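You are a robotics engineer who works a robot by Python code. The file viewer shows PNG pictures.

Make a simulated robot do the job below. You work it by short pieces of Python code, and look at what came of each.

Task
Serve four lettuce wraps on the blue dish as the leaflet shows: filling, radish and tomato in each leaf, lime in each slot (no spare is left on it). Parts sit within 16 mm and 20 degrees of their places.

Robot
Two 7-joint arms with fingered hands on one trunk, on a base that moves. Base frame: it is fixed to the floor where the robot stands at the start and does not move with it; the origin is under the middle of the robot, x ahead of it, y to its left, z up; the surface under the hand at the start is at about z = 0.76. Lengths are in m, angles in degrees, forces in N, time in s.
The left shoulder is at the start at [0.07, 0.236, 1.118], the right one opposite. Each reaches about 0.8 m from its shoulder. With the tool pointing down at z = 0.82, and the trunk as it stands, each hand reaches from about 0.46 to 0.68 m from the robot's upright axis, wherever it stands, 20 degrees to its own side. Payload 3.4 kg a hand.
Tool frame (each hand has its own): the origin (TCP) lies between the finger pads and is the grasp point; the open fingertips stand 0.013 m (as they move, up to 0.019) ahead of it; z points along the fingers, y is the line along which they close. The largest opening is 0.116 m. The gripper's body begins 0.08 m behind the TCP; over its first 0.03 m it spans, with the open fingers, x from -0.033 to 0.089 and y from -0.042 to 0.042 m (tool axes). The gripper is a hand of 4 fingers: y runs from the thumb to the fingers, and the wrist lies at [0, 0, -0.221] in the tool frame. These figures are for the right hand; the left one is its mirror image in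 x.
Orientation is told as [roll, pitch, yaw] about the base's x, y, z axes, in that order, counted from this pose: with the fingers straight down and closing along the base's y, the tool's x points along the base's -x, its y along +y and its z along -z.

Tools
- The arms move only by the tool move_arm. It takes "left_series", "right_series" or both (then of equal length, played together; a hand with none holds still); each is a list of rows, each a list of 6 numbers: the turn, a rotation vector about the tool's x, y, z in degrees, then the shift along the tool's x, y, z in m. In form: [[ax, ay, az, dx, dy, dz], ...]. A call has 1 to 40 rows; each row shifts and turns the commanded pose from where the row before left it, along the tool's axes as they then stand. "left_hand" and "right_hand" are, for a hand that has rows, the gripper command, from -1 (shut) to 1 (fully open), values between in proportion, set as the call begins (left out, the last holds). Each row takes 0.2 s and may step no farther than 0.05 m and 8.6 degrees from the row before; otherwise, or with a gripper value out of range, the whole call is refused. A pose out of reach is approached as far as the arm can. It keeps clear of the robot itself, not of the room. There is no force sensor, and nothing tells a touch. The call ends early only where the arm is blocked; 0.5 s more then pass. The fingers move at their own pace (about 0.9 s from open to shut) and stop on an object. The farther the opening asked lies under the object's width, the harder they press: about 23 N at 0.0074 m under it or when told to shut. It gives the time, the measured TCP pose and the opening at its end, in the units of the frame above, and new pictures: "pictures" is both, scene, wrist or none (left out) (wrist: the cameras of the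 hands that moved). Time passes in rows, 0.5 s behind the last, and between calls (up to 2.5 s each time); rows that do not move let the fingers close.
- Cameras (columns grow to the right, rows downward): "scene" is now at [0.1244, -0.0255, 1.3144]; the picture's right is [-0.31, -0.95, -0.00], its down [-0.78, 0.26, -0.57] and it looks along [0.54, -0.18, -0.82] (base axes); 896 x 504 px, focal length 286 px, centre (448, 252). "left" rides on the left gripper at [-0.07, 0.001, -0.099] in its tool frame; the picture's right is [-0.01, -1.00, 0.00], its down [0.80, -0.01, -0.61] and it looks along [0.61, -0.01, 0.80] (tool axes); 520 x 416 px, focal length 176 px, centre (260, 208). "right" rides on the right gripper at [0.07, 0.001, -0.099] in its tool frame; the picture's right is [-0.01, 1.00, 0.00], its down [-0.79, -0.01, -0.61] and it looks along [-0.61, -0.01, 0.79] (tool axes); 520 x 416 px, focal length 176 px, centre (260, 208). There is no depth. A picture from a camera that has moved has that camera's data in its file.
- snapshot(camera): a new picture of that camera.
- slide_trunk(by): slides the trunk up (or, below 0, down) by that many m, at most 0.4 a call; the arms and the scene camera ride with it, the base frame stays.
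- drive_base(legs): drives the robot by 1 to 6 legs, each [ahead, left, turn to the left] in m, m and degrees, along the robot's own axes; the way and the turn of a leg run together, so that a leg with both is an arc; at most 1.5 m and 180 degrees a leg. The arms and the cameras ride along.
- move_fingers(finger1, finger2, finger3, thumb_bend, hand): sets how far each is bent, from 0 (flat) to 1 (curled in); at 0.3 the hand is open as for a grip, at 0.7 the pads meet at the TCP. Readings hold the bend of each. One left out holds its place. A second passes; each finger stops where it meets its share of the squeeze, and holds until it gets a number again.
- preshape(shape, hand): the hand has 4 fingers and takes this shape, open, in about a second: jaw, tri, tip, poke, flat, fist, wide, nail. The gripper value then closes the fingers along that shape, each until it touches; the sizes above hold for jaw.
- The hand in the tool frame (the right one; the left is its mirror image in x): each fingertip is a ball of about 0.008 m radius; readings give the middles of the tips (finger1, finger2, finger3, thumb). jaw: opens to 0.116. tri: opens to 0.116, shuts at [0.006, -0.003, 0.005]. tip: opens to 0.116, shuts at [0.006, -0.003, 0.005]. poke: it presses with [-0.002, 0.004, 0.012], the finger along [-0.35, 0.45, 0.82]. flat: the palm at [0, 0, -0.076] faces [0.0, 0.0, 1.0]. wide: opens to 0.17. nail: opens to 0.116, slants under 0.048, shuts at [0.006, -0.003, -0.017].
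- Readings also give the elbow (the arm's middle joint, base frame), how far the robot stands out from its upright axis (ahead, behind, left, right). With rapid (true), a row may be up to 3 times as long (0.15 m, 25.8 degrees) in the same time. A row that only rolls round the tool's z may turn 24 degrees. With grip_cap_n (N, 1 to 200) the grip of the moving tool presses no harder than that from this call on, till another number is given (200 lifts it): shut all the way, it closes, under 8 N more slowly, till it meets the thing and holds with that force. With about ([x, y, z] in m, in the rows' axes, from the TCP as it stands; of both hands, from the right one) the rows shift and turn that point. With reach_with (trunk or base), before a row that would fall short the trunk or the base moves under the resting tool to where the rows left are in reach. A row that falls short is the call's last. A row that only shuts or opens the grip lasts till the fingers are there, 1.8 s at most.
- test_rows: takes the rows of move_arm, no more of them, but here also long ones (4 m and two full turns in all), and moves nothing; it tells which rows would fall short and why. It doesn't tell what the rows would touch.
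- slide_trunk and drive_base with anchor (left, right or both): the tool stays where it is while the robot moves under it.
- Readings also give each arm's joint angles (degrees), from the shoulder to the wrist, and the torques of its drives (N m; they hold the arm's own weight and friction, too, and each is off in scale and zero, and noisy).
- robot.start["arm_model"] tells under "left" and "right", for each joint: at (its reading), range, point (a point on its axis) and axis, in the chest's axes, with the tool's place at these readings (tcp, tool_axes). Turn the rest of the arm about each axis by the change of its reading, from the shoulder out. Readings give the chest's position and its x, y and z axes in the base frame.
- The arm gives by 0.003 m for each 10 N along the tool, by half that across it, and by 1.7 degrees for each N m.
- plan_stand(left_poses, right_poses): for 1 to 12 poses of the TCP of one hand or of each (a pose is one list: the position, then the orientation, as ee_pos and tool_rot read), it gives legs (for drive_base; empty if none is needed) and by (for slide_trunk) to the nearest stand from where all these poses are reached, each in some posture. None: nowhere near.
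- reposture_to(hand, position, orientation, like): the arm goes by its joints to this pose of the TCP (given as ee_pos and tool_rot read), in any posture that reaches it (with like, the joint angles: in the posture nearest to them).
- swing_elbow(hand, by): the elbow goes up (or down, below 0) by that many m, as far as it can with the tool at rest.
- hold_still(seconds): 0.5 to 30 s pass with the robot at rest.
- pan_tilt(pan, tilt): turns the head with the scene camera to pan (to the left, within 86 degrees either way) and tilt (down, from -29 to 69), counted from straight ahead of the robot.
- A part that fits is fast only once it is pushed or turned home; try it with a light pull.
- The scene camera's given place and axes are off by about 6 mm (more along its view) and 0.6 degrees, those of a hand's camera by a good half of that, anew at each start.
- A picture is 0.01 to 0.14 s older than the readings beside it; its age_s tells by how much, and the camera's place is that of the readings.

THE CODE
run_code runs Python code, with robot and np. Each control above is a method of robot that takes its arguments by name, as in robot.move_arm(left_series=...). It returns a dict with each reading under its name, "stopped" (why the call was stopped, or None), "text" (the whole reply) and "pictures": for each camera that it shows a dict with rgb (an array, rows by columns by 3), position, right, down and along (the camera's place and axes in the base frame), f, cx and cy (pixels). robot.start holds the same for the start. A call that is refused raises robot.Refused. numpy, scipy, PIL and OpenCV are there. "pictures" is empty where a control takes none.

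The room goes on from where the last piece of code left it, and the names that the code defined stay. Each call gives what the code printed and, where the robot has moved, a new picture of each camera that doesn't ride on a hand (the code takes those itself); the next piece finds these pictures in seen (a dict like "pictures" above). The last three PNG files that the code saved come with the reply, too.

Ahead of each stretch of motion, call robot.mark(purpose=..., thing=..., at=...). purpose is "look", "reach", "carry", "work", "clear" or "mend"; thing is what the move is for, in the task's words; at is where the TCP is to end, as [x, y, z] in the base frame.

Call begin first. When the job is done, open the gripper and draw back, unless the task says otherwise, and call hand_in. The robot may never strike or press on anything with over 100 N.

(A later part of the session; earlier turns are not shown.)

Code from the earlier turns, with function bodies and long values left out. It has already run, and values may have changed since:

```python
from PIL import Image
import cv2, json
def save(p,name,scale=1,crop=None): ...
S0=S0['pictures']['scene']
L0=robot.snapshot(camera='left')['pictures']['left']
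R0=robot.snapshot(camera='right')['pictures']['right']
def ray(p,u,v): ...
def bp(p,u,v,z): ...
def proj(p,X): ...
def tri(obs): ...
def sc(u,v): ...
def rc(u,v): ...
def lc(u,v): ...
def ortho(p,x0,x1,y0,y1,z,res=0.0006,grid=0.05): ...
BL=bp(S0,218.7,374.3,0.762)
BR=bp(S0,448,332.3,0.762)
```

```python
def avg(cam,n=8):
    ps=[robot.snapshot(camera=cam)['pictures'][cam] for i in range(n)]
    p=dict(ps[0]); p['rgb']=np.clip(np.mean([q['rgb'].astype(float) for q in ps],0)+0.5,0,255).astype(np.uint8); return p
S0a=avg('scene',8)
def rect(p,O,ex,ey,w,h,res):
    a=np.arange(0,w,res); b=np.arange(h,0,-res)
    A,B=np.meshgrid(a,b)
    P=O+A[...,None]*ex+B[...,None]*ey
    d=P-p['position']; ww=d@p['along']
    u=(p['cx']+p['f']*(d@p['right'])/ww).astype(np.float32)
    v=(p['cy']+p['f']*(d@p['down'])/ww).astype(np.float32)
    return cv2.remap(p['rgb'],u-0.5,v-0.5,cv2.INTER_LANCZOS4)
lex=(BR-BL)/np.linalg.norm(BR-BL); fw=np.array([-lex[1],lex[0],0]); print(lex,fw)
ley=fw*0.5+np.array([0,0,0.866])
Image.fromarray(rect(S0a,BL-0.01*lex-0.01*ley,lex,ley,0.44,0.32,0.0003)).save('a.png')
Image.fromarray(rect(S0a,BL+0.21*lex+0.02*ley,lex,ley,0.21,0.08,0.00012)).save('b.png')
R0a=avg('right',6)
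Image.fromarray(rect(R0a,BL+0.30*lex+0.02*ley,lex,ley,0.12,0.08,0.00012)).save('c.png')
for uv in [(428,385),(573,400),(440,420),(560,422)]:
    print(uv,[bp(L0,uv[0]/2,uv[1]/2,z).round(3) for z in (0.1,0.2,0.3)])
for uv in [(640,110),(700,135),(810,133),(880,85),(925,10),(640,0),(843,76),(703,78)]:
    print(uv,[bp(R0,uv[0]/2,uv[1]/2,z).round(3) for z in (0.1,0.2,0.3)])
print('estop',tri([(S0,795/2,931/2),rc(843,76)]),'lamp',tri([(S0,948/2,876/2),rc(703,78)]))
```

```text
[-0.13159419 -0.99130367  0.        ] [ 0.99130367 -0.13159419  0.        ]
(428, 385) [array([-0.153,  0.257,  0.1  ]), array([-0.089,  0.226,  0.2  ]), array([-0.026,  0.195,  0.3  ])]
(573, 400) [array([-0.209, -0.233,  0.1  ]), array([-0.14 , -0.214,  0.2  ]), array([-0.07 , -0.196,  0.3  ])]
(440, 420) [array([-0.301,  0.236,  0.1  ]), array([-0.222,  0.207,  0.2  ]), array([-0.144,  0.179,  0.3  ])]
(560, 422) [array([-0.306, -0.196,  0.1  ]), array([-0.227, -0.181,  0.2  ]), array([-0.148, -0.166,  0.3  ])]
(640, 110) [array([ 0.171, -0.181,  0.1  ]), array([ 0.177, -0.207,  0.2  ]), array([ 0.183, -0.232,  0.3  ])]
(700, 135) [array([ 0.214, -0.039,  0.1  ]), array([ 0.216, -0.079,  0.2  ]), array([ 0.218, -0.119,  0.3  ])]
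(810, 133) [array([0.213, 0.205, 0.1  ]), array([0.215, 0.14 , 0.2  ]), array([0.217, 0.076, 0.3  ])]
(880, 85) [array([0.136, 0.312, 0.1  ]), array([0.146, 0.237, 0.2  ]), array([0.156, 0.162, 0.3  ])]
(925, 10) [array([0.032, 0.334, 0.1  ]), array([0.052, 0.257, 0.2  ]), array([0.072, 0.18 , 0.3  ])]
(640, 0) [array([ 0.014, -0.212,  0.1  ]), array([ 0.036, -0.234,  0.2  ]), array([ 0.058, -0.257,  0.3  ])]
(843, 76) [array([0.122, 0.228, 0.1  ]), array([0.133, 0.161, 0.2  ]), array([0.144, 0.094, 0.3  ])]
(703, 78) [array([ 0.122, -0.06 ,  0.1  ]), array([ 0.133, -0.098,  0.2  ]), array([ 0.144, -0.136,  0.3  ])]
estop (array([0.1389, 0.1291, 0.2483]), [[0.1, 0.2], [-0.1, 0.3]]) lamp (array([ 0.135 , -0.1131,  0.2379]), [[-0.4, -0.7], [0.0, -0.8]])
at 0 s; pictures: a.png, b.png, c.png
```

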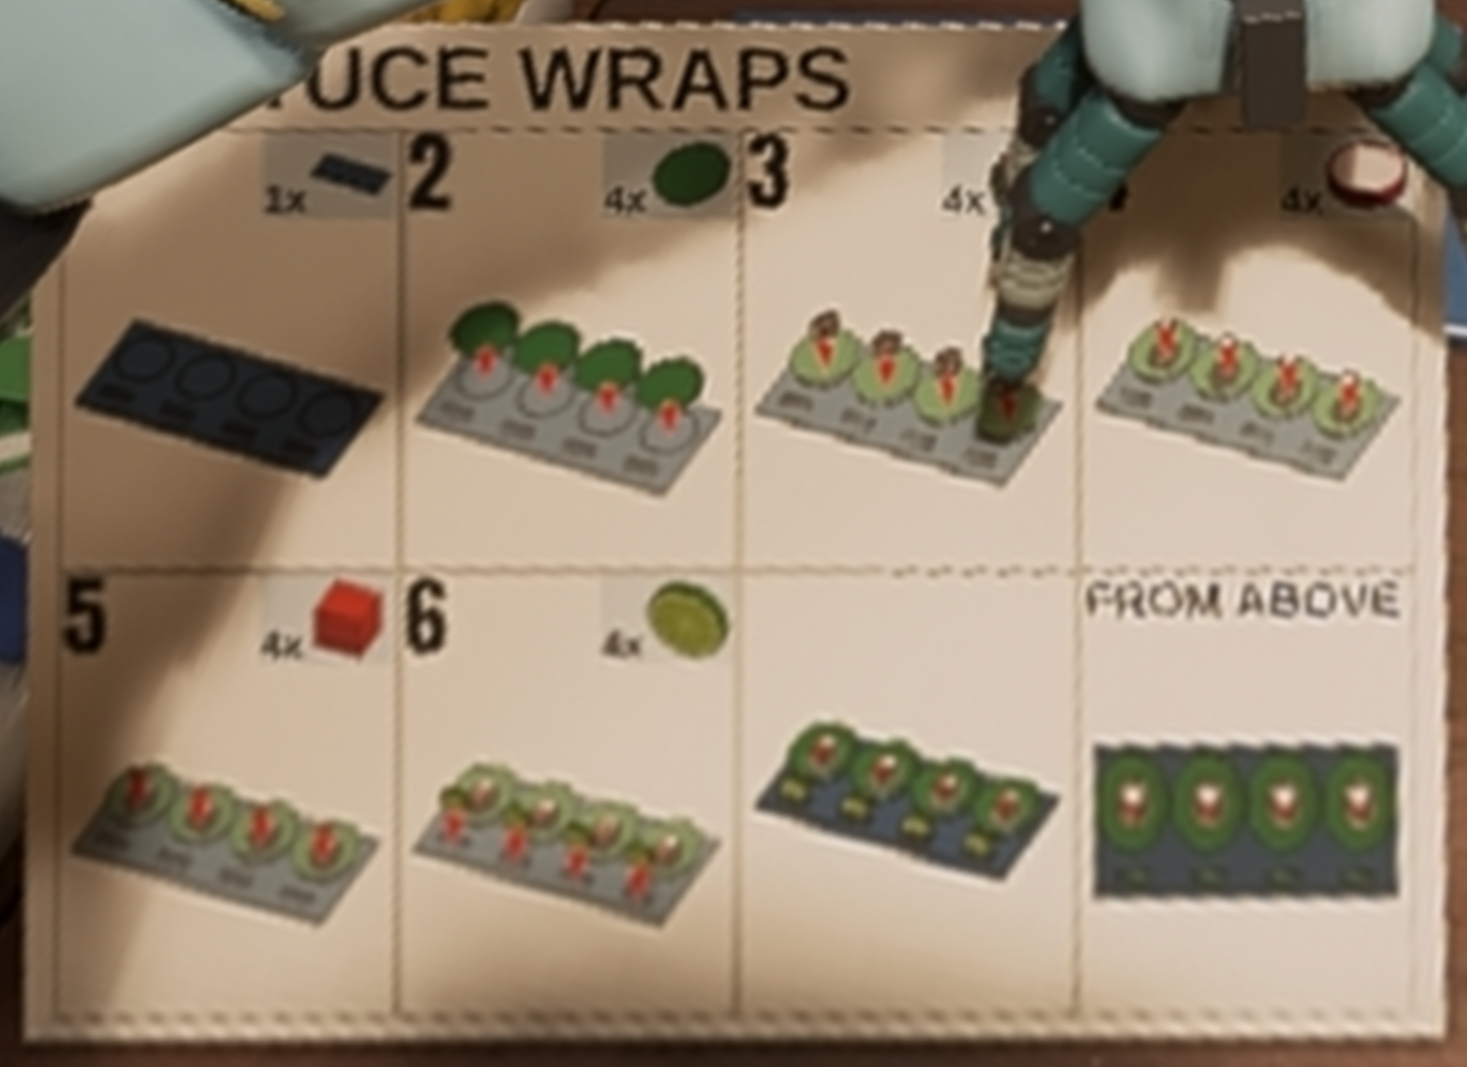

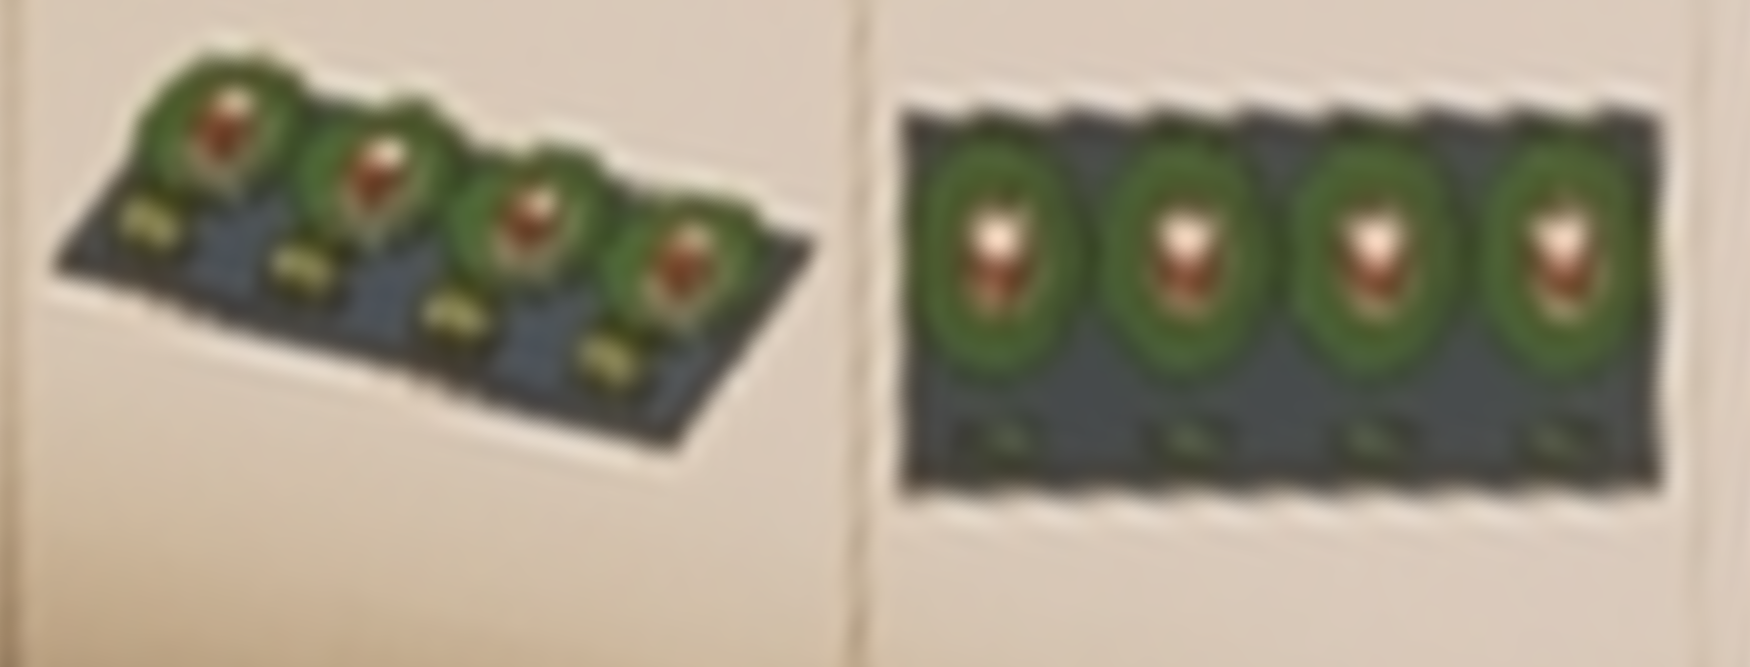

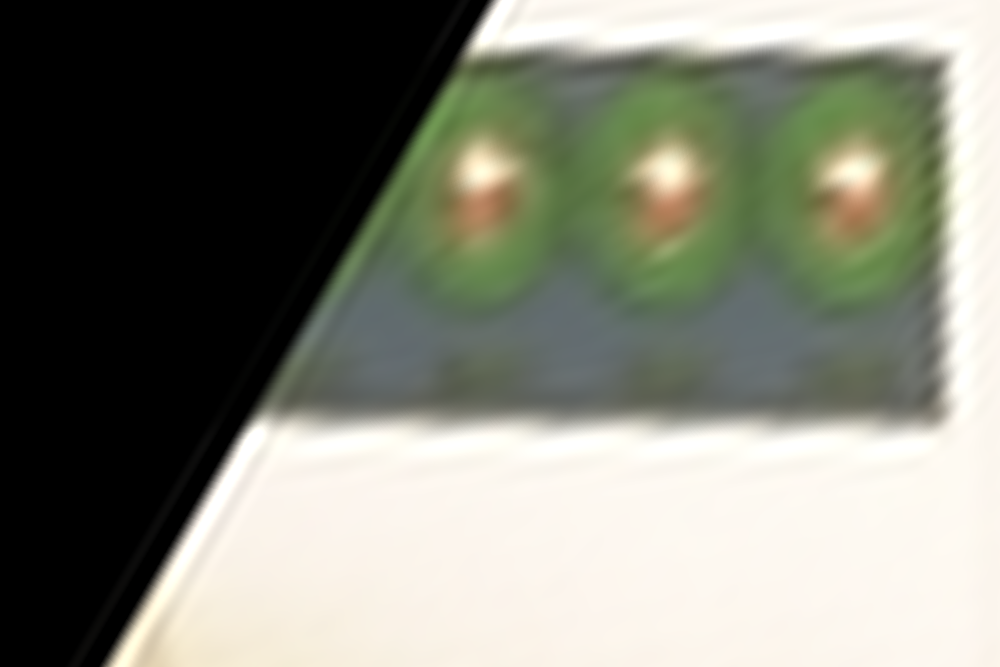

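```python
from scipy.spatial.transform import Rotation as Rot, Slerp
from scipy.optimize import least_squares
AM=robot.start['arm_model']
R_DOWN=np.diag([-1.,1,-1])
def Rrpy(rpy): return Rot.from_euler('xyz',rpy,degrees=True).as_matrix()@R_DOWN
def rpyR(R): return Rot.from_matrix(R@R_DOWN).as_euler('xyz',degrees=True)
def Rz(a): return Rot.from_euler('z',a,degrees=True).as_matrix()
def rod(ax,a):
    K=np.array([[0,-ax[2],ax[1]],[ax[2],0,-ax[0]],[-ax[1],ax[0],0]]); return np.eye(3)+np.sin(a)*K+(1-np.cos(a))*K@K
MD={}
for h in AM:
    m=AM[h]; ax=np.array(m['axis']); ax/=np.linalg.norm(ax,axis=1)[:,None]
    U,_,Vt=np.linalg.svd(np.array(m['tool_axes']).T)
    MD[h]=dict(at=np.array(m['at']),rng=np.array(m['range']),pt=np.array(m['point']),ax=ax,tcp=np.array(m['tcp']),R=U@Vt)
def fk(h,q,jac=False):
    m=MD[h];R=np.eye(3);t=np.zeros(3);P=[];A=[]
    for i in range(7):
        P.append(R@m['pt'][i]+t);A.append(R@m['ax'][i])
        Ri=rod(m['ax'][i],np.radians(q[i]-m['at'][i]))
        t=t+R@(m['pt'][i]-Ri@m['pt'][i]);R=R@Ri
    p=R@m['tcp']+t;Rt=R@m['R'];P=np.array(P);A=np.array(A)
    if jac: return p,Rt,P,np.vstack([np.cross(A,p-P).T,A.T])
    return p,Rt,P
p,Rt,P=fk('right',MD['right']['at']);print(np.linalg.norm(P[3]-P[1]),np.linalg.norm(P[5]-P[3]))
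best=max((np.linalg.norm(fk('right',[24,40,0,e,0,0,0])[2][5]-P[1]),e) for e in range(2,60));print(best)
for q in ([0,0,0,2,0,0,0],[0,0,0,90,0,0,0],[90,0,0,2,0,0,0],[0,90,0,2,0,0,0]):
    p,Rt,P=fk('right',q);print(q,P[3].round(2),P[5].round(2),p.round(2),Rt[:,0].round(2))
TA=-7.3
RT=Rz(TA)
def T2B(p): return RT@np.array(p,float)
def B2T(p): return RT.T@np.array(p,float)
for ps in ([[0.74,0.2,0.80,0,0,82]],[[0.74,0.2,0.80,0,0,82],[0.63,-0.53,0.78,0,0,0]],[[0.74,0.2,0.80,0,0,82],[0.63,-0.53,0.78,0,0,0],[0.26,-0.355,0.78,0,0,0]],[[0.9,-0.2,0.8,0,0,0]],[[1.0,-0.2,0.8,0,0,0]]):
    try:
        r=robot.plan_stand(right_poses=ps);print(r['text'])
    except Exception as e: print(e)
```

```text
0.2750308709945122 0.3049040176842542
(np.float64(0.5799262786841048), 11)
[0, 0, 0, 2, 0, 0, 0] [ 0.1  -0.23 -0.27] [ 0.08 -0.24 -0.58] [ 0.09 -0.24 -0.8 ] [-0.  1. -0.]
[0, 0, 0, 90, 0, 0, 0] [ 0.1  -0.23 -0.27] [ 0.4  -0.23 -0.3 ] [ 0.62 -0.23 -0.3 ] [-0.  1. -0.]
[90, 0, 0, 2, 0, 0, 0] [ 0.34 -0.23  0.03] [ 0.65 -0.23  0.01] [ 0.87 -0.23  0.02] [ 0.  1. -0.]
[0, 90, 0, 2, 0, 0, 0] [ 0.1  -0.51  0.  ] [ 0.08 -0.81  0.  ] [ 0.09 -1.03  0.  ] [ 0. -0. -1.]
legs: [[0.15, 0.0, 0.0], [0.0, 0.0, 60.0]]
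by: 0.0
legs: [[0.15, -0.075, 0.0], [0.0, 0.0, 60.0]]
by: -0.1
legs: [[0.15, -0.075, 0.0], [0.0, 0.0, 60.0]]
by: -0.1
legs: [[0.15, -0.15, 0.0], [0.0, 0.0, 60.0]]
by: -0.1
legs: None
by: None
at 0 s; pictures: scene
```

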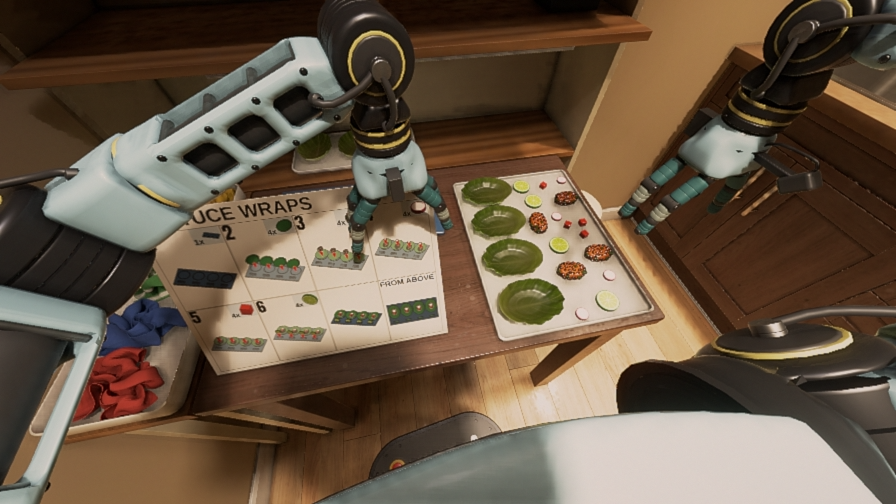

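```python
Z={}
for h in ('right','left'):
    p,Rt,P,J=fk(h,np.zeros(7),True); Z[h]=dict(P=P,A=J[3:].T,R=Rt,p=p)
    print(h,P.round(3),J[3:].T.round(2),Rt.round(2),sep='\n')
```

```text
right
[[ 0.068 -0.168  0.   ]
 [ 0.068 -0.234  0.001]
 [ 0.068 -0.235 -0.081]
 [ 0.097 -0.235 -0.273]
 [ 0.069 -0.235 -0.37 ]
 [ 0.069 -0.235 -0.576]
 [ 0.069 -0.235 -0.631]]
[[ 0. -1.  0.]
 [-1.  0. -0.]
 [ 0. -0. -1.]
 [ 0. -1.  0.]
 [ 0. -0. -1.]
 [ 0. -1.  0.]
 [ 0. -0. -1.]]
[[-0.  1.  0.]
 [ 1.  0. -0.]
 [-0.  0. -1.]]
left
[[ 0.068  0.171  0.   ]
 [ 0.068  0.238 -0.   ]
 [ 0.068  0.238 -0.082]
 [ 0.097  0.237 -0.274]
 [ 0.069  0.237 -0.371]
 [ 0.069  0.237 -0.577]
 [ 0.069  0.237 -0.632]]
[[ 0. -1.  0.]
 [ 1.  0.  0.]
 [-0.  0.  1.]
 [ 0. -1.  0.]
 [-0.  0.  1.]
 [ 0. -1.  0.]
 [-0.  0.  1.]]
[[-0.  1.  0.]
 [ 1.  0. -0.]
 [-0.  0. -1.]]
at 0 s; pictures: none, as the robot has not moved
```

```python
UA=np.array([0.029,0,-0.2735]);FA=np.array([-0.028,0,-0.3035]);R00=np.array([[0,1.,0],[1,0,0],[0,0,-1]])
SH={'right':np.array([0.068,-0.2345,0]),'left':np.array([0.068,0.2377,0])}
_q4=np.arange(11,144.1,0.25);_d=np.array([np.linalg.norm(UA+rod([0,-1,0],np.radians(a))@FA) for a in _q4])
PSI=np.arange(-180,180,5.)
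def ikall(h,p,R,cp,cR,psi=PSI):
    """all swivel solutions; p,R in base frame; chest pos cp, rot cR. returns q(n,7), margin, elbow(base), psi"""
    s=1 if h=='right' else -1
    W=cR.T@(p-0.221*R[:,2]-cp)-SH[h];Rt=cR.T@R;d=np.linalg.norm(W)
    if d>_d[0] or d<_d[-1]: return None
    q4=np.interp(-d,-_d,_q4);Re=rod([0,-1,0],np.radians(q4));w0=UA+Re@FA;w0/=np.linalg.norm(w0)
    e0=UA-(UA@w0)*w0;e0/=np.linalg.norm(e0);B0=np.stack([w0,e0,np.cross(w0,e0)],1)
    w=W/d;dn=np.array([0,0,-1.])+w[2]*w;dn/=np.linalg.norm(dn);out=s*np.cross(dn,w)
    e=np.cos(np.radians(psi))[:,None]*dn+np.sin(np.radians(psi))[:,None]*out
    B=np.stack([np.tile(w,(len(psi),1)),e,np.cross(w,e)],2);Rs=B@B0.T
    a=Rot.from_matrix(Rs).as_euler('YXZ',degrees=True)
    Rw=np.transpose(Rs@Re,(0,2,1))@Rt@R00.T;b=Rot.from_matrix(Rw).as_euler('ZYZ',degrees=True)
    wrap=lambda x:(x+180)%360-180
    Q=[];E=[];PS=[]
    for aa in (a,np.stack([wrap(a[:,0]+180),wrap(180-a[:,1]),wrap(a[:,2]+180)],1)):
        for bb in (b,np.stack([wrap(b[:,0]+180),-b[:,1],wrap(b[:,2]+180)],1)):
            Q.append(np.stack([-aa[:,0],-s*aa[:,1],-s*aa[:,2],np.full(len(psi),q4),-s*bb[:,0],-bb[:,1],-s*bb[:,2]],1))
            E.append((Rs@UA+SH[h])@cR.T+cp);PS.append(psi)
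    Q=np.vstack(Q);rg=MD[h]['rng'];mg=np.minimum(Q-rg[:,0],rg[:,1]-Q).min(1)
    return Q,mg,np.vstack(E),np.concatenate(PS)
st=robot.start
cp0=np.array(st['chest position']);cR0=np.array(st['chest axes']).T
for h in ('right','left'):
    Q,mg,E,PS=ikall(h,np.array(st[h+'_ee_pos']),Rrpy(st[h+'_tool_rot']),cp0,cR0)
    i=np.abs(Q-MD[h]['at']).sum(1).argmin();print(h,Q[i].round(),PS[i],E[i].round(3),st[h+'_elbow'])
def leafdist(P):
    """distance of points (base) to the leaflet stand (board + supports as a prism)"""
    T=np.atleast_2d(P)@RT
    dy=np.maximum(0,np.maximum(-0.047-T[:,1],T[:,1]-0.382))
    poly=np.array([[0.314,0.76],[0.468,1.023],[0.475,1.02],[0.512,0.76]]);xz=T[:,[0,2]]
    dd=[];ins=np.ones(len(T),bool)
    for i in range(4):
        a,b=poly[i],poly[(i+1)%4];t=np.clip((xz-a)@(b-a)/((b-a)@(b-a)),0,1);dd.append(np.linalg.norm(xz-a-t[:,None]*(b-a),axis=1))
        ins&=((b-a)[0]*(xz-a)[:,1]-(b-a)[1]*(xz-a)[:,0])<0
    d=np.where(ins,0,np.min(dd,0));return np.hypot(d,dy)
def armclear(S,E,W):
    t=np.linspace(0,1,8)[:,None]
    return leafdist(np.vstack([S+(E-S)*t,E+(W-E)*t])).min()
def evalpose(h,p,R,stand,show=False):
    cp=T2B([stand[0],stand[1],stand[3]]);cR=Rz(stand[2]+TA)
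    r=ikall(h,p,R,cp,cR)
    if r is None: return 'far'
    Q,mg,E,PS=r;S=cp+cR@SH[h];W=p-0.221*R[:,2]
    ok=(mg>6)&(Q[:,5]>0)&(PS>-20)
    if not ok.any(): return 'lim'
    ps=PS[ok];i=np.where(ok)[0][np.abs(ps-70).argmin()]
    return '%d..%d cl%.0f q=%s'%(ps.min(),ps.max(),1000*armclear(S,E[i],W),Q[i].round().astype(int).tolist())
poses={'leafA':([0.347,-0.221,0.79],0),'leafD':([0.68,-0.21,0.79],0),'rad1':([0.30,-0.32,0.78],0),'lime1':([0.32,-0.385,0.78],0),'fil':([0.44,-0.42,0.78],0),'rad4':([0.695,-0.45,0.78],0),
 'pl1':([0.705,-0.035,0.80],90),'pl4':([0.705,0.295,0.80],90),'pl4b':([0.705,0.295,0.80],0),'pl4up':([0.705,0.295,0.88],90),'sl1':([0.595,-0.035,0.8],0),'sl4':([0.595,0.295,0.8],0)}
for stand in ([0.14,0.03,45,1.22],[0.14,0.0,55,1.22],[0.15,0.08,35,1.2]):
    print(stand,B2T(T2B([stand[0],stand[1],0])+Rz(stand[2]+TA)@SH['right']).round(3))
    for k,(p,y) in poses.items(): print('  ',k,evalpose('right',T2B(p),Rrpy([0,0,y+TA]),stand))
```

```text
right [ 24. 139. -30. 122. -50.  71.  92.] 130.0 [ 0.013 -0.428  1.307] [0.0087, -0.4232, 1.312]
left [ 88.   5. -70.  89. -93. 109.  -7.] 75.0 [0.346 0.231 1.118] [0.344, 0.2364, 1.1201]
[0.14, 0.03, 45, 1.22] [ 0.354 -0.088  0.   ]
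   leafA lim
   leafD 30..175 cl211 q=[-46, 40, 41, 103, -126, 83, 114]
   rad1 lim
   lime1 lim
   fil 30..70 cl231 q=[-57, -5, 75, 102, -127, 81, 59]
   rad4 25..175 cl211 q=[-42, 47, 57, 52, -118, 76, 67]
   pl1 25..170 cl167 q=[-17, 57, 4, 102, -124, 84, 53]
   pl4 25..135 cl116 q=[61, 20, -70, 44, -116, 77, 68]
   pl4b 25..135 cl116 q=[61, 20, -70, 44, -116, 77, 158]
   pl4up 25..135 cl141 q=[66, 26, -68, 58, -114, 87, 73]
   sl1 30..165 cl103 q=[-38, 52, 12, 125, -133, 84, 155]
   sl4 25..30 cl19 q=[34, 12, -35, 74, -153, 97, 165]
[0.14, 0.0, 55, 1.22] [ 0.371 -0.079  0.   ]
   leafA lim
   leafD 30..175 cl202 q=[-53, 28, 51, 106, -126, 83, 113]
   rad1 lim
   lime1 lim
   fil 30..75 cl219 q=[-55, -16, 82, 101, -126, 81, 56]
   rad4 25..125 cl201 q=[-51, 37, 69, 55, -118, 77, 66]
   pl1 25..175 cl169 q=[-35, 50, 24, 107, -126, 84, 54]
   pl4 25..135 cl122 q=[56, 33, -63, 54, -117, 79, 73]
   pl4b 25..135 cl122 q=[56, 33, -63, 54, -117, 79, 163]
   pl4up 25..130 cl146 q=[61, 39, -62, 66, -114, 89, 77]
   sl1 30..170 cl103 q=[-51, 42, 24, 129, -135, 83, 155]
   sl4 25..25 cl10 q=[27, 15, -23, 80, -157, 100, 164]
[0.15, 0.08, 35, 1.2] [ 0.34  -0.073  0.   ]
   leafA lim
   leafD 25..175 cl198 q=[-39, 48, 34, 101, -123, 85, 112]
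   rad1 lim
   lime1 30..35 cl198 q=[-25, -16, 106, 112, -150, 102, 24]
   fil 25..175 cl220 q=[-58, 7, 71, 101, -124, 84, 60]
   rad4 25..170 cl194 q=[-30, 58, 43, 45, -116, 77, 64]
   pl1 25..160 cl157 q=[-2, 60, -9, 102, -122, 86, 50]
   pl4 25..135 cl101 q=[63, 15, -73, 49, -116, 80, 67]
   pl4b 25..135 cl101 q=[63, 15, -73, 49, -116, 80, 157]
   pl4up 25..135 cl125 q=[69, 20, -71, 60, -113, 90, 72]
   sl1 30..100 cl96 q=[-30, 57, 6, 126, -129, 86, 152]
   sl4 25..35 cl9 q=[37, 11, -45, 79, -147, 99, 166]
at 0 s; pictures: none, as the robot has not moved
```

```python
def feas(h,p,R,stand,mmin=8,psr=(35,130)):
    cp=T2B([stand[0],stand[1],stand[3]]);cR=Rz(stand[2]+TA)
    r=ikall(h,p,R,cp,cR,np.arange(psr[0],psr[1],10.))
    if r is None: return 0
    Q,mg,E,PS=r
    return int(((mg>mmin)&(Q[:,5]>0)&(Q[:,3]>22)).sum())
picks={'leafA':[0.347,-0.221,0.79],'leafB':[0.46,-0.22,0.79],'leafD':[0.68,-0.21,0.79],'rad1':[0.30,-0.32,0.78],'rad2':[0.375,-0.42,0.78],'lime1':[0.32,-0.385,0.78],'fil1':[0.40,-0.34,0.78],'fil4':[0.62,-0.42,0.78],'rad4':[0.695,-0.45,0.78],'tom4':[0.68,-0.385,0.78],
 'pl1':[0.705,-0.035,0.80],'pl2':[0.705,0.075,0.80],'pl3':[0.705,0.185,0.80],'pl4':[0.705,0.295,0.80]}
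res=[]
for bx in (0.10,0.15):
  for by in (-0.05,0.0,0.05,0.1,0.15,0.2):
    for th in (0,10,20,30,40):
      for z in (1.18,1.24):
        f={k:feas('right',T2B(p),Rrpy([0,0,(90 if k[0]=='p' else 0)+TA]),[bx,by,th,z]) for k,p in picks.items()}
        res.append((sum(v>=2 for v in f.values()),[bx,by,th,z],[k for k,v in f.items() if v<2]))
res.sort(key=lambda r:-r[0])
for r in res[:25]:print(r)
```

```text
(13, [0.15, 0.2, 20, 1.18], ['rad4'])
(12, [0.1, 0.15, 30, 1.18], ['leafA', 'rad4'])
(12, [0.15, 0.1, 10, 1.18], ['leafA', 'pl4'])
(12, [0.15, 0.15, 20, 1.18], ['leafA', 'rad4'])
(12, [0.15, 0.2, 10, 1.18], ['rad4', 'tom4'])
(12, [0.15, 0.2, 30, 1.18], ['leafA', 'rad4'])
(11, [0.1, 0.1, 20, 1.18], ['leafA', 'rad4', 'pl4'])
(11, [0.1, 0.1, 20, 1.24], ['rad4', 'pl3', 'pl4'])
(11, [0.1, 0.1, 40, 1.18], ['leafA', 'rad1', 'rad4'])
(11, [0.1, 0.1, 40, 1.24], ['leafA', 'rad1', 'rad4'])
(11, [0.1, 0.2, 20, 1.18], ['fil4', 'rad4', 'tom4'])
(11, [0.1, 0.2, 30, 1.18], ['fil4', 'rad4', 'tom4'])
(11, [0.1, 0.2, 30, 1.24], ['fil4', 'rad4', 'tom4'])
(11, [0.15, 0.05, 20, 1.24], ['leafA', 'rad1', 'pl4'])
(11, [0.15, 0.1, 30, 1.18], ['leafA', 'leafB', 'rad1'])
(11, [0.15, 0.1, 30, 1.24], ['leafA', 'rad1', 'rad4'])
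(11, [0.15, 0.15, 10, 1.18], ['leafA', 'rad4', 'pl4'])
(11, [0.15, 0.15, 10, 1.24], ['rad4', 'tom4', 'pl4'])
(11, [0.15, 0.15, 20, 1.24], ['leafA', 'rad4', 'pl4'])
(11, [0.15, 0.15, 30, 1.18], ['leafA', 'rad1', 'rad4'])
(11, [0.15, 0.15, 30, 1.24], ['leafA', 'rad1', 'rad4'])
(11, [0.15, 0.15, 40, 1.18], ['leafA', 'rad1', 'rad4'])
(11, [0.15, 0.15, 40, 1.24], ['leafA', 'rad1', 'rad4'])
(11, [0.15, 0.2, 20, 1.24], ['fil4', 'rad4', 'tom4'])
(10, [0.1, 0.05, 10, 1.24], ['rad4', 'pl2', 'pl3', 'pl4'])
at 0 s; pictures: none, as the robot has not moved
```

```python
for n,uv in dict(baseb1=(550,890),baseb2=(540,1000),leg1=(575,882),leg1b=(572,865),leg2=(660,862),leg3=(708,850),leg3b=(708,820),rleg=(1070,770),rleg2=(1060,745),rleg3=(1097,765)).items():
    print(n,B2T(bp(S0,uv[0]/2,uv[1]/2,0)).round(3))
for uv in [(222,515),(222,545),(0,830),(0,765),(395,580),(555,590),(645,590)]:
    print(uv,B2T(bp(L0,uv[0]/2,uv[1]/2,0)).round(3))
Image.fromarray(ortho(S0a,-0.3,1.0,-1.1,1.0,0.0,0.0015,0.1)).save('a.png')
Image.fromarray(ortho(L0,-1.3,0.5,-1.1,1.3,0.0,0.0018,0.1)).save('b.png')
g=(255*(S0a['rgb']/255.)**0.6).astype(np.uint8)
Image.fromarray(g).crop((0,250,448,504)).resize((1792,1016),Image.LANCZOS).save('c.png')
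```

```text
baseb1 [0.271 0.635 0.   ]
baseb2 [ 0.108  0.628 -0.   ]
leg1 [0.275 0.59  0.   ]
leg1b [0.305 0.599 0.   ]
leg2 [0.278 0.431 0.   ]
leg3 [0.281 0.339 0.   ]
leg3b [0.334 0.339 0.   ]
rleg [ 0.285 -0.413  0.   ]
rleg2 [ 0.336 -0.41   0.   ]
rleg3 [ 0.283 -0.473  0.   ]
(222, 515) [-1.171  1.299  0.   ]
(222, 545) [-1.45   1.399  0.   ]
(0, 830) [-25.043  18.604   0.   ]
(0, 765) [-8.799  7.512  0.   ]
(395, 580) [-1.7   0.49  0.  ]
(555, 590) [-1.685 -0.501  0.   ]
(645, 590) [-1.605 -1.062  0.   ]
at 0 s; pictures: a.png, b.png, c.png
```

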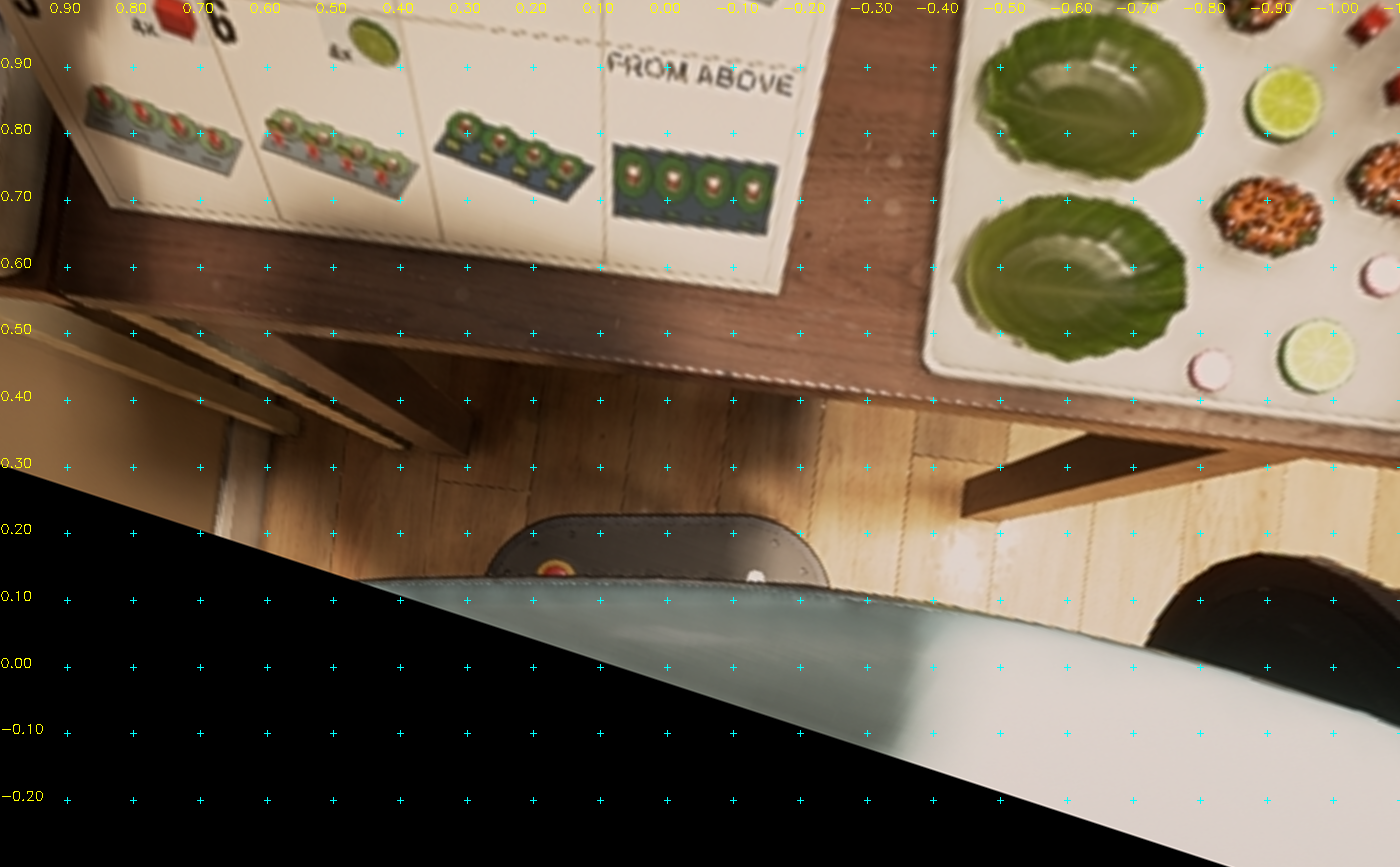

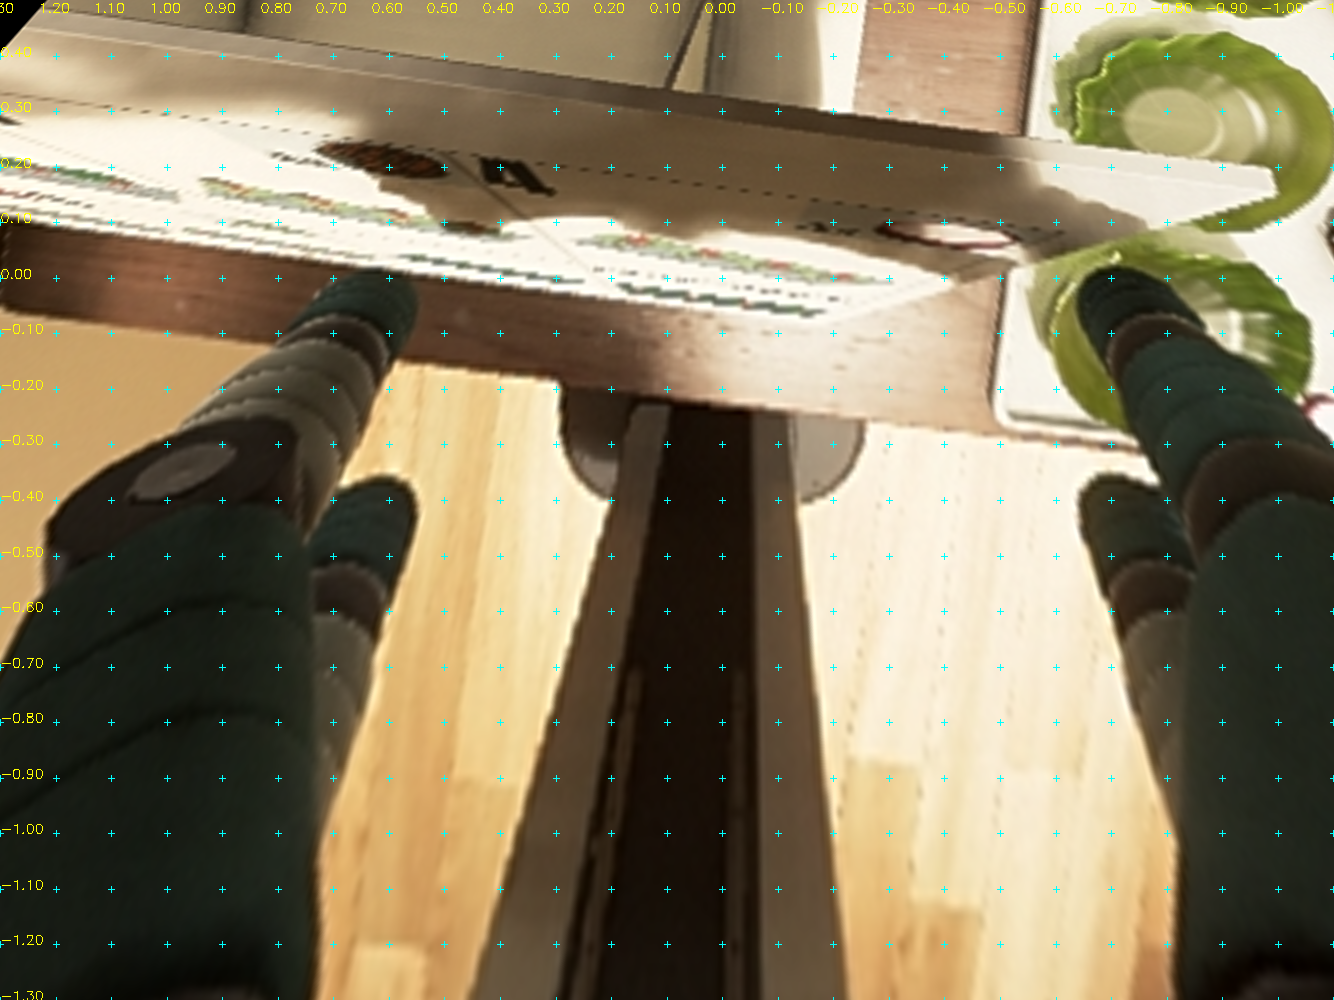

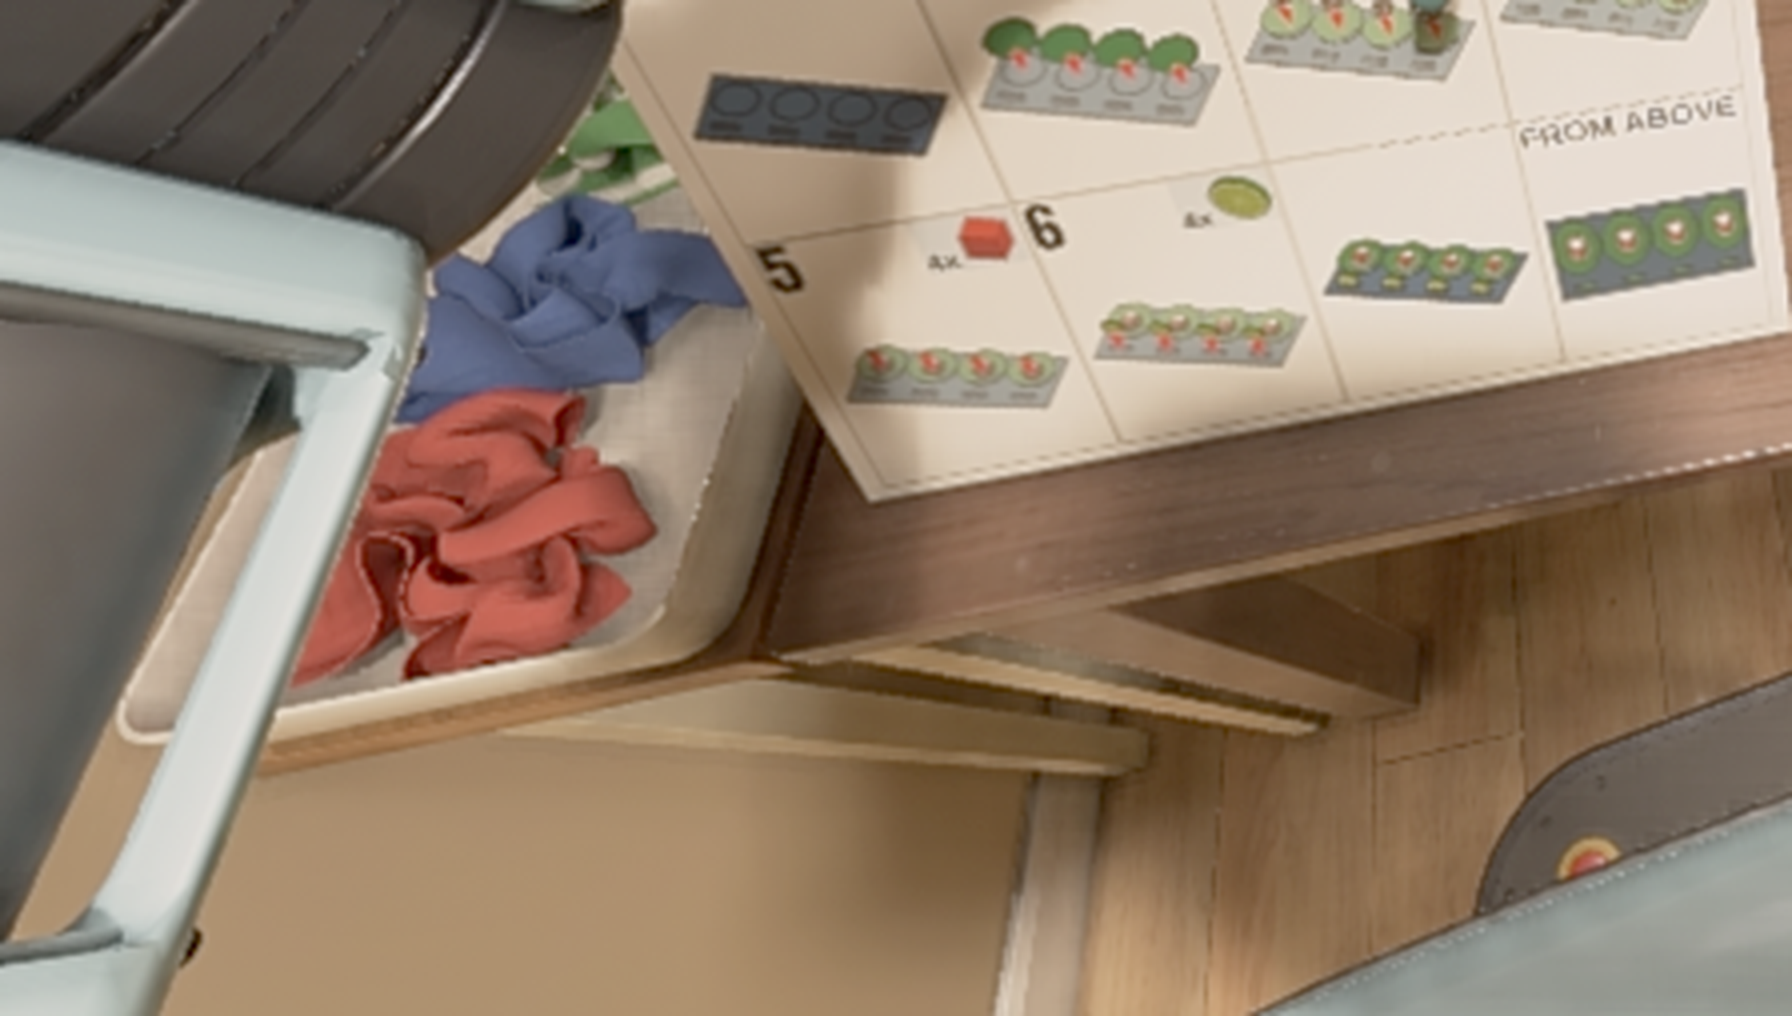

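```python
ST=dict(robot.start)
def upd(r):
    for k,v in r.items():
        if k not in('pictures',): ST[k]=v
    return r
def pose(h): return np.array(ST[h+'_ee_pos'],float),Rrpy(ST[h+'_tool_rot'])
def chest(): return np.array(ST['chest position']),np.array(ST['chest axes']).T
def RY(yaw,pitch=0,roll=0): return Rrpy([roll,pitch,yaw+TA])
def samples(p0,R0,wps,v=0.042,w=8.0,sm=1.6,N=None):
    ps=[p0];Rs=[R0];ts=[0]
    for wp in wps:
        p=np.array(wp[0],float);R=wp[1] if len(wp)>1 and wp[1] is not None else Rs[-1];vv=wp[2] if len(wp)>2 else v
        a=np.degrees(Rot.from_matrix(Rs[-1].T@R).magnitude())
        ts.append(ts[-1]+max(np.linalg.norm(p-ps[-1])/vv,a/w,0.05));ps.append(p);Rs.append(R)
    ts=np.array(ts);ps=np.array(ps);n=int(np.ceil(ts[-1]+sm-1e-6))
    if N: n=max(n,N)
    ts=ts*(n-sm)/ts[-1];sl=Slerp(ts,Rot.from_matrix(np.array(Rs)));out=[]
    for k in range(1,n+1):
        tt=np.clip(k-np.linspace(0,sm,13),0,ts[-1])
        out.append((np.array([np.interp(tt,ts,ps[:,i]).mean() for i in range(3)]),sl(tt).mean().as_matrix()))
    return out
def torows(p0,R0,S):
    rows=[]
    for p,R in S:
        rows.append([float(x) for x in np.r_[np.degrees(Rot.from_matrix(R0.T@R).as_rotvec()),R0.T@(p-p0)]]);p0,R0=p,R
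    return rows
def status(h):
    p,R=pose(h);cp,cR=chest();q=ST[h+'_joint angles'];E=np.array(ST[h+'_elbow']);W=p-0.221*R[:,2];S=cp+cR@SH[h]
    w=(W-S)/np.linalg.norm(W-S);dn=np.array([0,0,-1.])+w[2]*w;dn/=np.linalg.norm(dn);out=(1 if h=='right' else -1)*np.cross(dn,w)
    psi=np.degrees(np.arctan2((E-S)@out,(E-S)@dn));r=rpyR(RT.T@R)
    print('%s T=%s rpyT=%s gap=%.4f q=%s psi=%.0f elbowT=%s clear=%.3f chestT=%s t=%.1f'%(h[0].upper(),B2T(p).round(4).tolist(),r.round(1).tolist(),ST[h+'_finger_gap'],np.round(q).astype(int).tolist(),psi,B2T(E).round(3).tolist(),armclear(S,E,W),B2T(cp).round(3).tolist(),ST['time_s']))
def plan(right=None,left=None,**kw):
    d={k:v for k,v in (('right',right),('left',left)) if v};N=max(len(samples(*pose(h),d[h],**kw)) for h in d)
    return {h+'_series':torows(*pose(h),samples(*pose(h),d[h],N=N,**kw)) for h in d}
def test(right=None,left=None,**kw):
    a=plan(right,left,**kw);print({k:len(v) for k,v in a.items()},robot.test_rows(**a)['text'])
def go(right=None,left=None,rh=None,lh=None,cap=None,pics=None,hold=0,**kw):
    a=plan(right,left,**kw)
    for k in a: a[k]=a[k]+[[0.]*6]*hold
    ex={}
    if rh is not None: ex['right_hand']=float(rh)
    if lh is not None: ex['left_hand']=float(lh)
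    if cap is not None: ex['grip_cap_n']=cap
    if pics: ex['pictures']=pics
    r=upd(robot.move_arm(**a,**ex))
    if r['stopped']: print('STOPPED',r['stopped'])
    for h,wp in (('right',right),('left',left)):
        if wp:
            status(h);e=pose(h)[0]-np.array(wp[-1][0])
            if np.linalg.norm(e)>0.002: print('  ERR',B2T(e).round(4),r['text'][:300] if np.linalg.norm(e)>0.006 else '')
    return r
def snap(c): return robot.snapshot(camera=c)['pictures'][c]
def mark(purpose,thing,at): robot.mark(purpose=purpose,thing=thing,at=[float(x) for x in at])
mark('look','leaflet and blue dish',pose('right')[0]+[0,0,0.12])
r=upd(robot.slide_trunk(by=0.12));print(r['text'])
status('right');status('left')
S1=snap('scene');R1=snap('right');L1=snap('left');save(R1,'b.png',2);save(L1,'c.png',2)
test(left=[(np.array([0.37,0.17,1.10]),)],right=[(T2B([0.29,-0.18,0.90]),RY(0)),(T2B([0.285,0.015,0.815]),RY(0))])
```

```text
time_s: 1.9
left_ee_pos: [0.4091, -0.0496, 1.1137]
left_tool_rot: [0.2, 0.1, 0.0]
left_finger_gap: 0.1159
left_shape: jaw
left_bend: [0.3, 0.3, 0.3, 0.3]
left_fingertips: [[-0.0186, 0.0664, 0.0055], [0.0192, 0.066, 0.0049], [0.0188, -0.066, 0.0052], [-0.0189, -0.0664, 0.0043]]
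left_joint angles: [88.8, 5.5, -71.5, 89.3, -91.6, 108.4, -6.6]
left_joint torques: [10.48, 0.85, 7.64, 0.24, -0.01, 0.0, -0.05]
left_elbow: [0.3437, 0.2368, 1.2426]
right_ee_pos: [0.3054, -0.4406, 1.1241]
right_tool_rot: [0.1, 0.0, -0.2]
right_finger_gap: 0.1158
right_shape: jaw
right_bend: [0.3, 0.3, 0.3, 0.3]
right_fingertips: [[0.0192, 0.066, 0.005], [-0.0186, 0.0662, 0.0055], [-0.019, -0.0668, 0.0054], [0.0192, -0.0668, 0.0058]]
right_joint angles: [24.1, 139.9, -30.7, 122.8, -49.3, 70.4, 91.4]
right_joint torques: [2.37, 7.67, 2.74, -3.52, 0.0, 0.04, 0.0]
right_elbow: [0.0121, -0.4268, 1.4291]
trunk travel left (down, up): [-0.745, 0.195]
robot x, y, heading: [0.0, -0.0015, -0.0]
stands out: [0.504, 0.263, 0.298, 0.516]
chest position: [0.0021, -0.0018, 1.2378]
chest axes: [[1.0, 0.0, -0.0018], [0.0, 1.0, 0.0014], [0.0018, -0.0014, 1.0]]
head pan, tilt: [-18.1, 55.0]
R T=[0.3589, -0.3982, 1.1241] rpyT=[0.1, 0.0, 7.1] gap=0.1158 q=[24, 140, -31, 123, -49, 70, 91] psi=130 elbowT=[0.066, -0.422, 1.429] clear=0.462 chestT=[0.002, -0.002, 1.238] t=1.9
L T=[0.4121, 0.0028, 1.1137] rpyT=[0.2, 0.1, 7.3] gap=0.1159 q=[89, 6, -72, 89, -92, 108, -7] psi=77 elbowT=[0.311, 0.279, 1.243] clear=0.270 chestT=[0.002, -0.002, 1.238] t=1.9
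{'right_series': 15, 'left_series': 15} right hand would fall short: row 5, 6, 7, 8, 9, 10, 13, 14, 15 (row 5: joint 4 at its end (1 is at the shoulder); short by 0.009 m and 0.0 degrees; another posture of the arm reaches the last pose; with reach_with the robot looks for a place from which the rows are in reach)
left fingertips at the last pose, as now bent (base frame): [[0.387, 0.237, 1.095], [0.349, 0.237, 1.095], [0.349, 0.105, 1.095], [0.387, 0.105, 1.095]]
right fingertips at the last pose, as now bent (base frame): [[0.272, 0.047, 0.81], [0.31, 0.043, 0.81], [0.293, -0.088, 0.81], [0.255, -0.084, 0.81]]
at 2 s; pictures: scene, b.png, c.png
```

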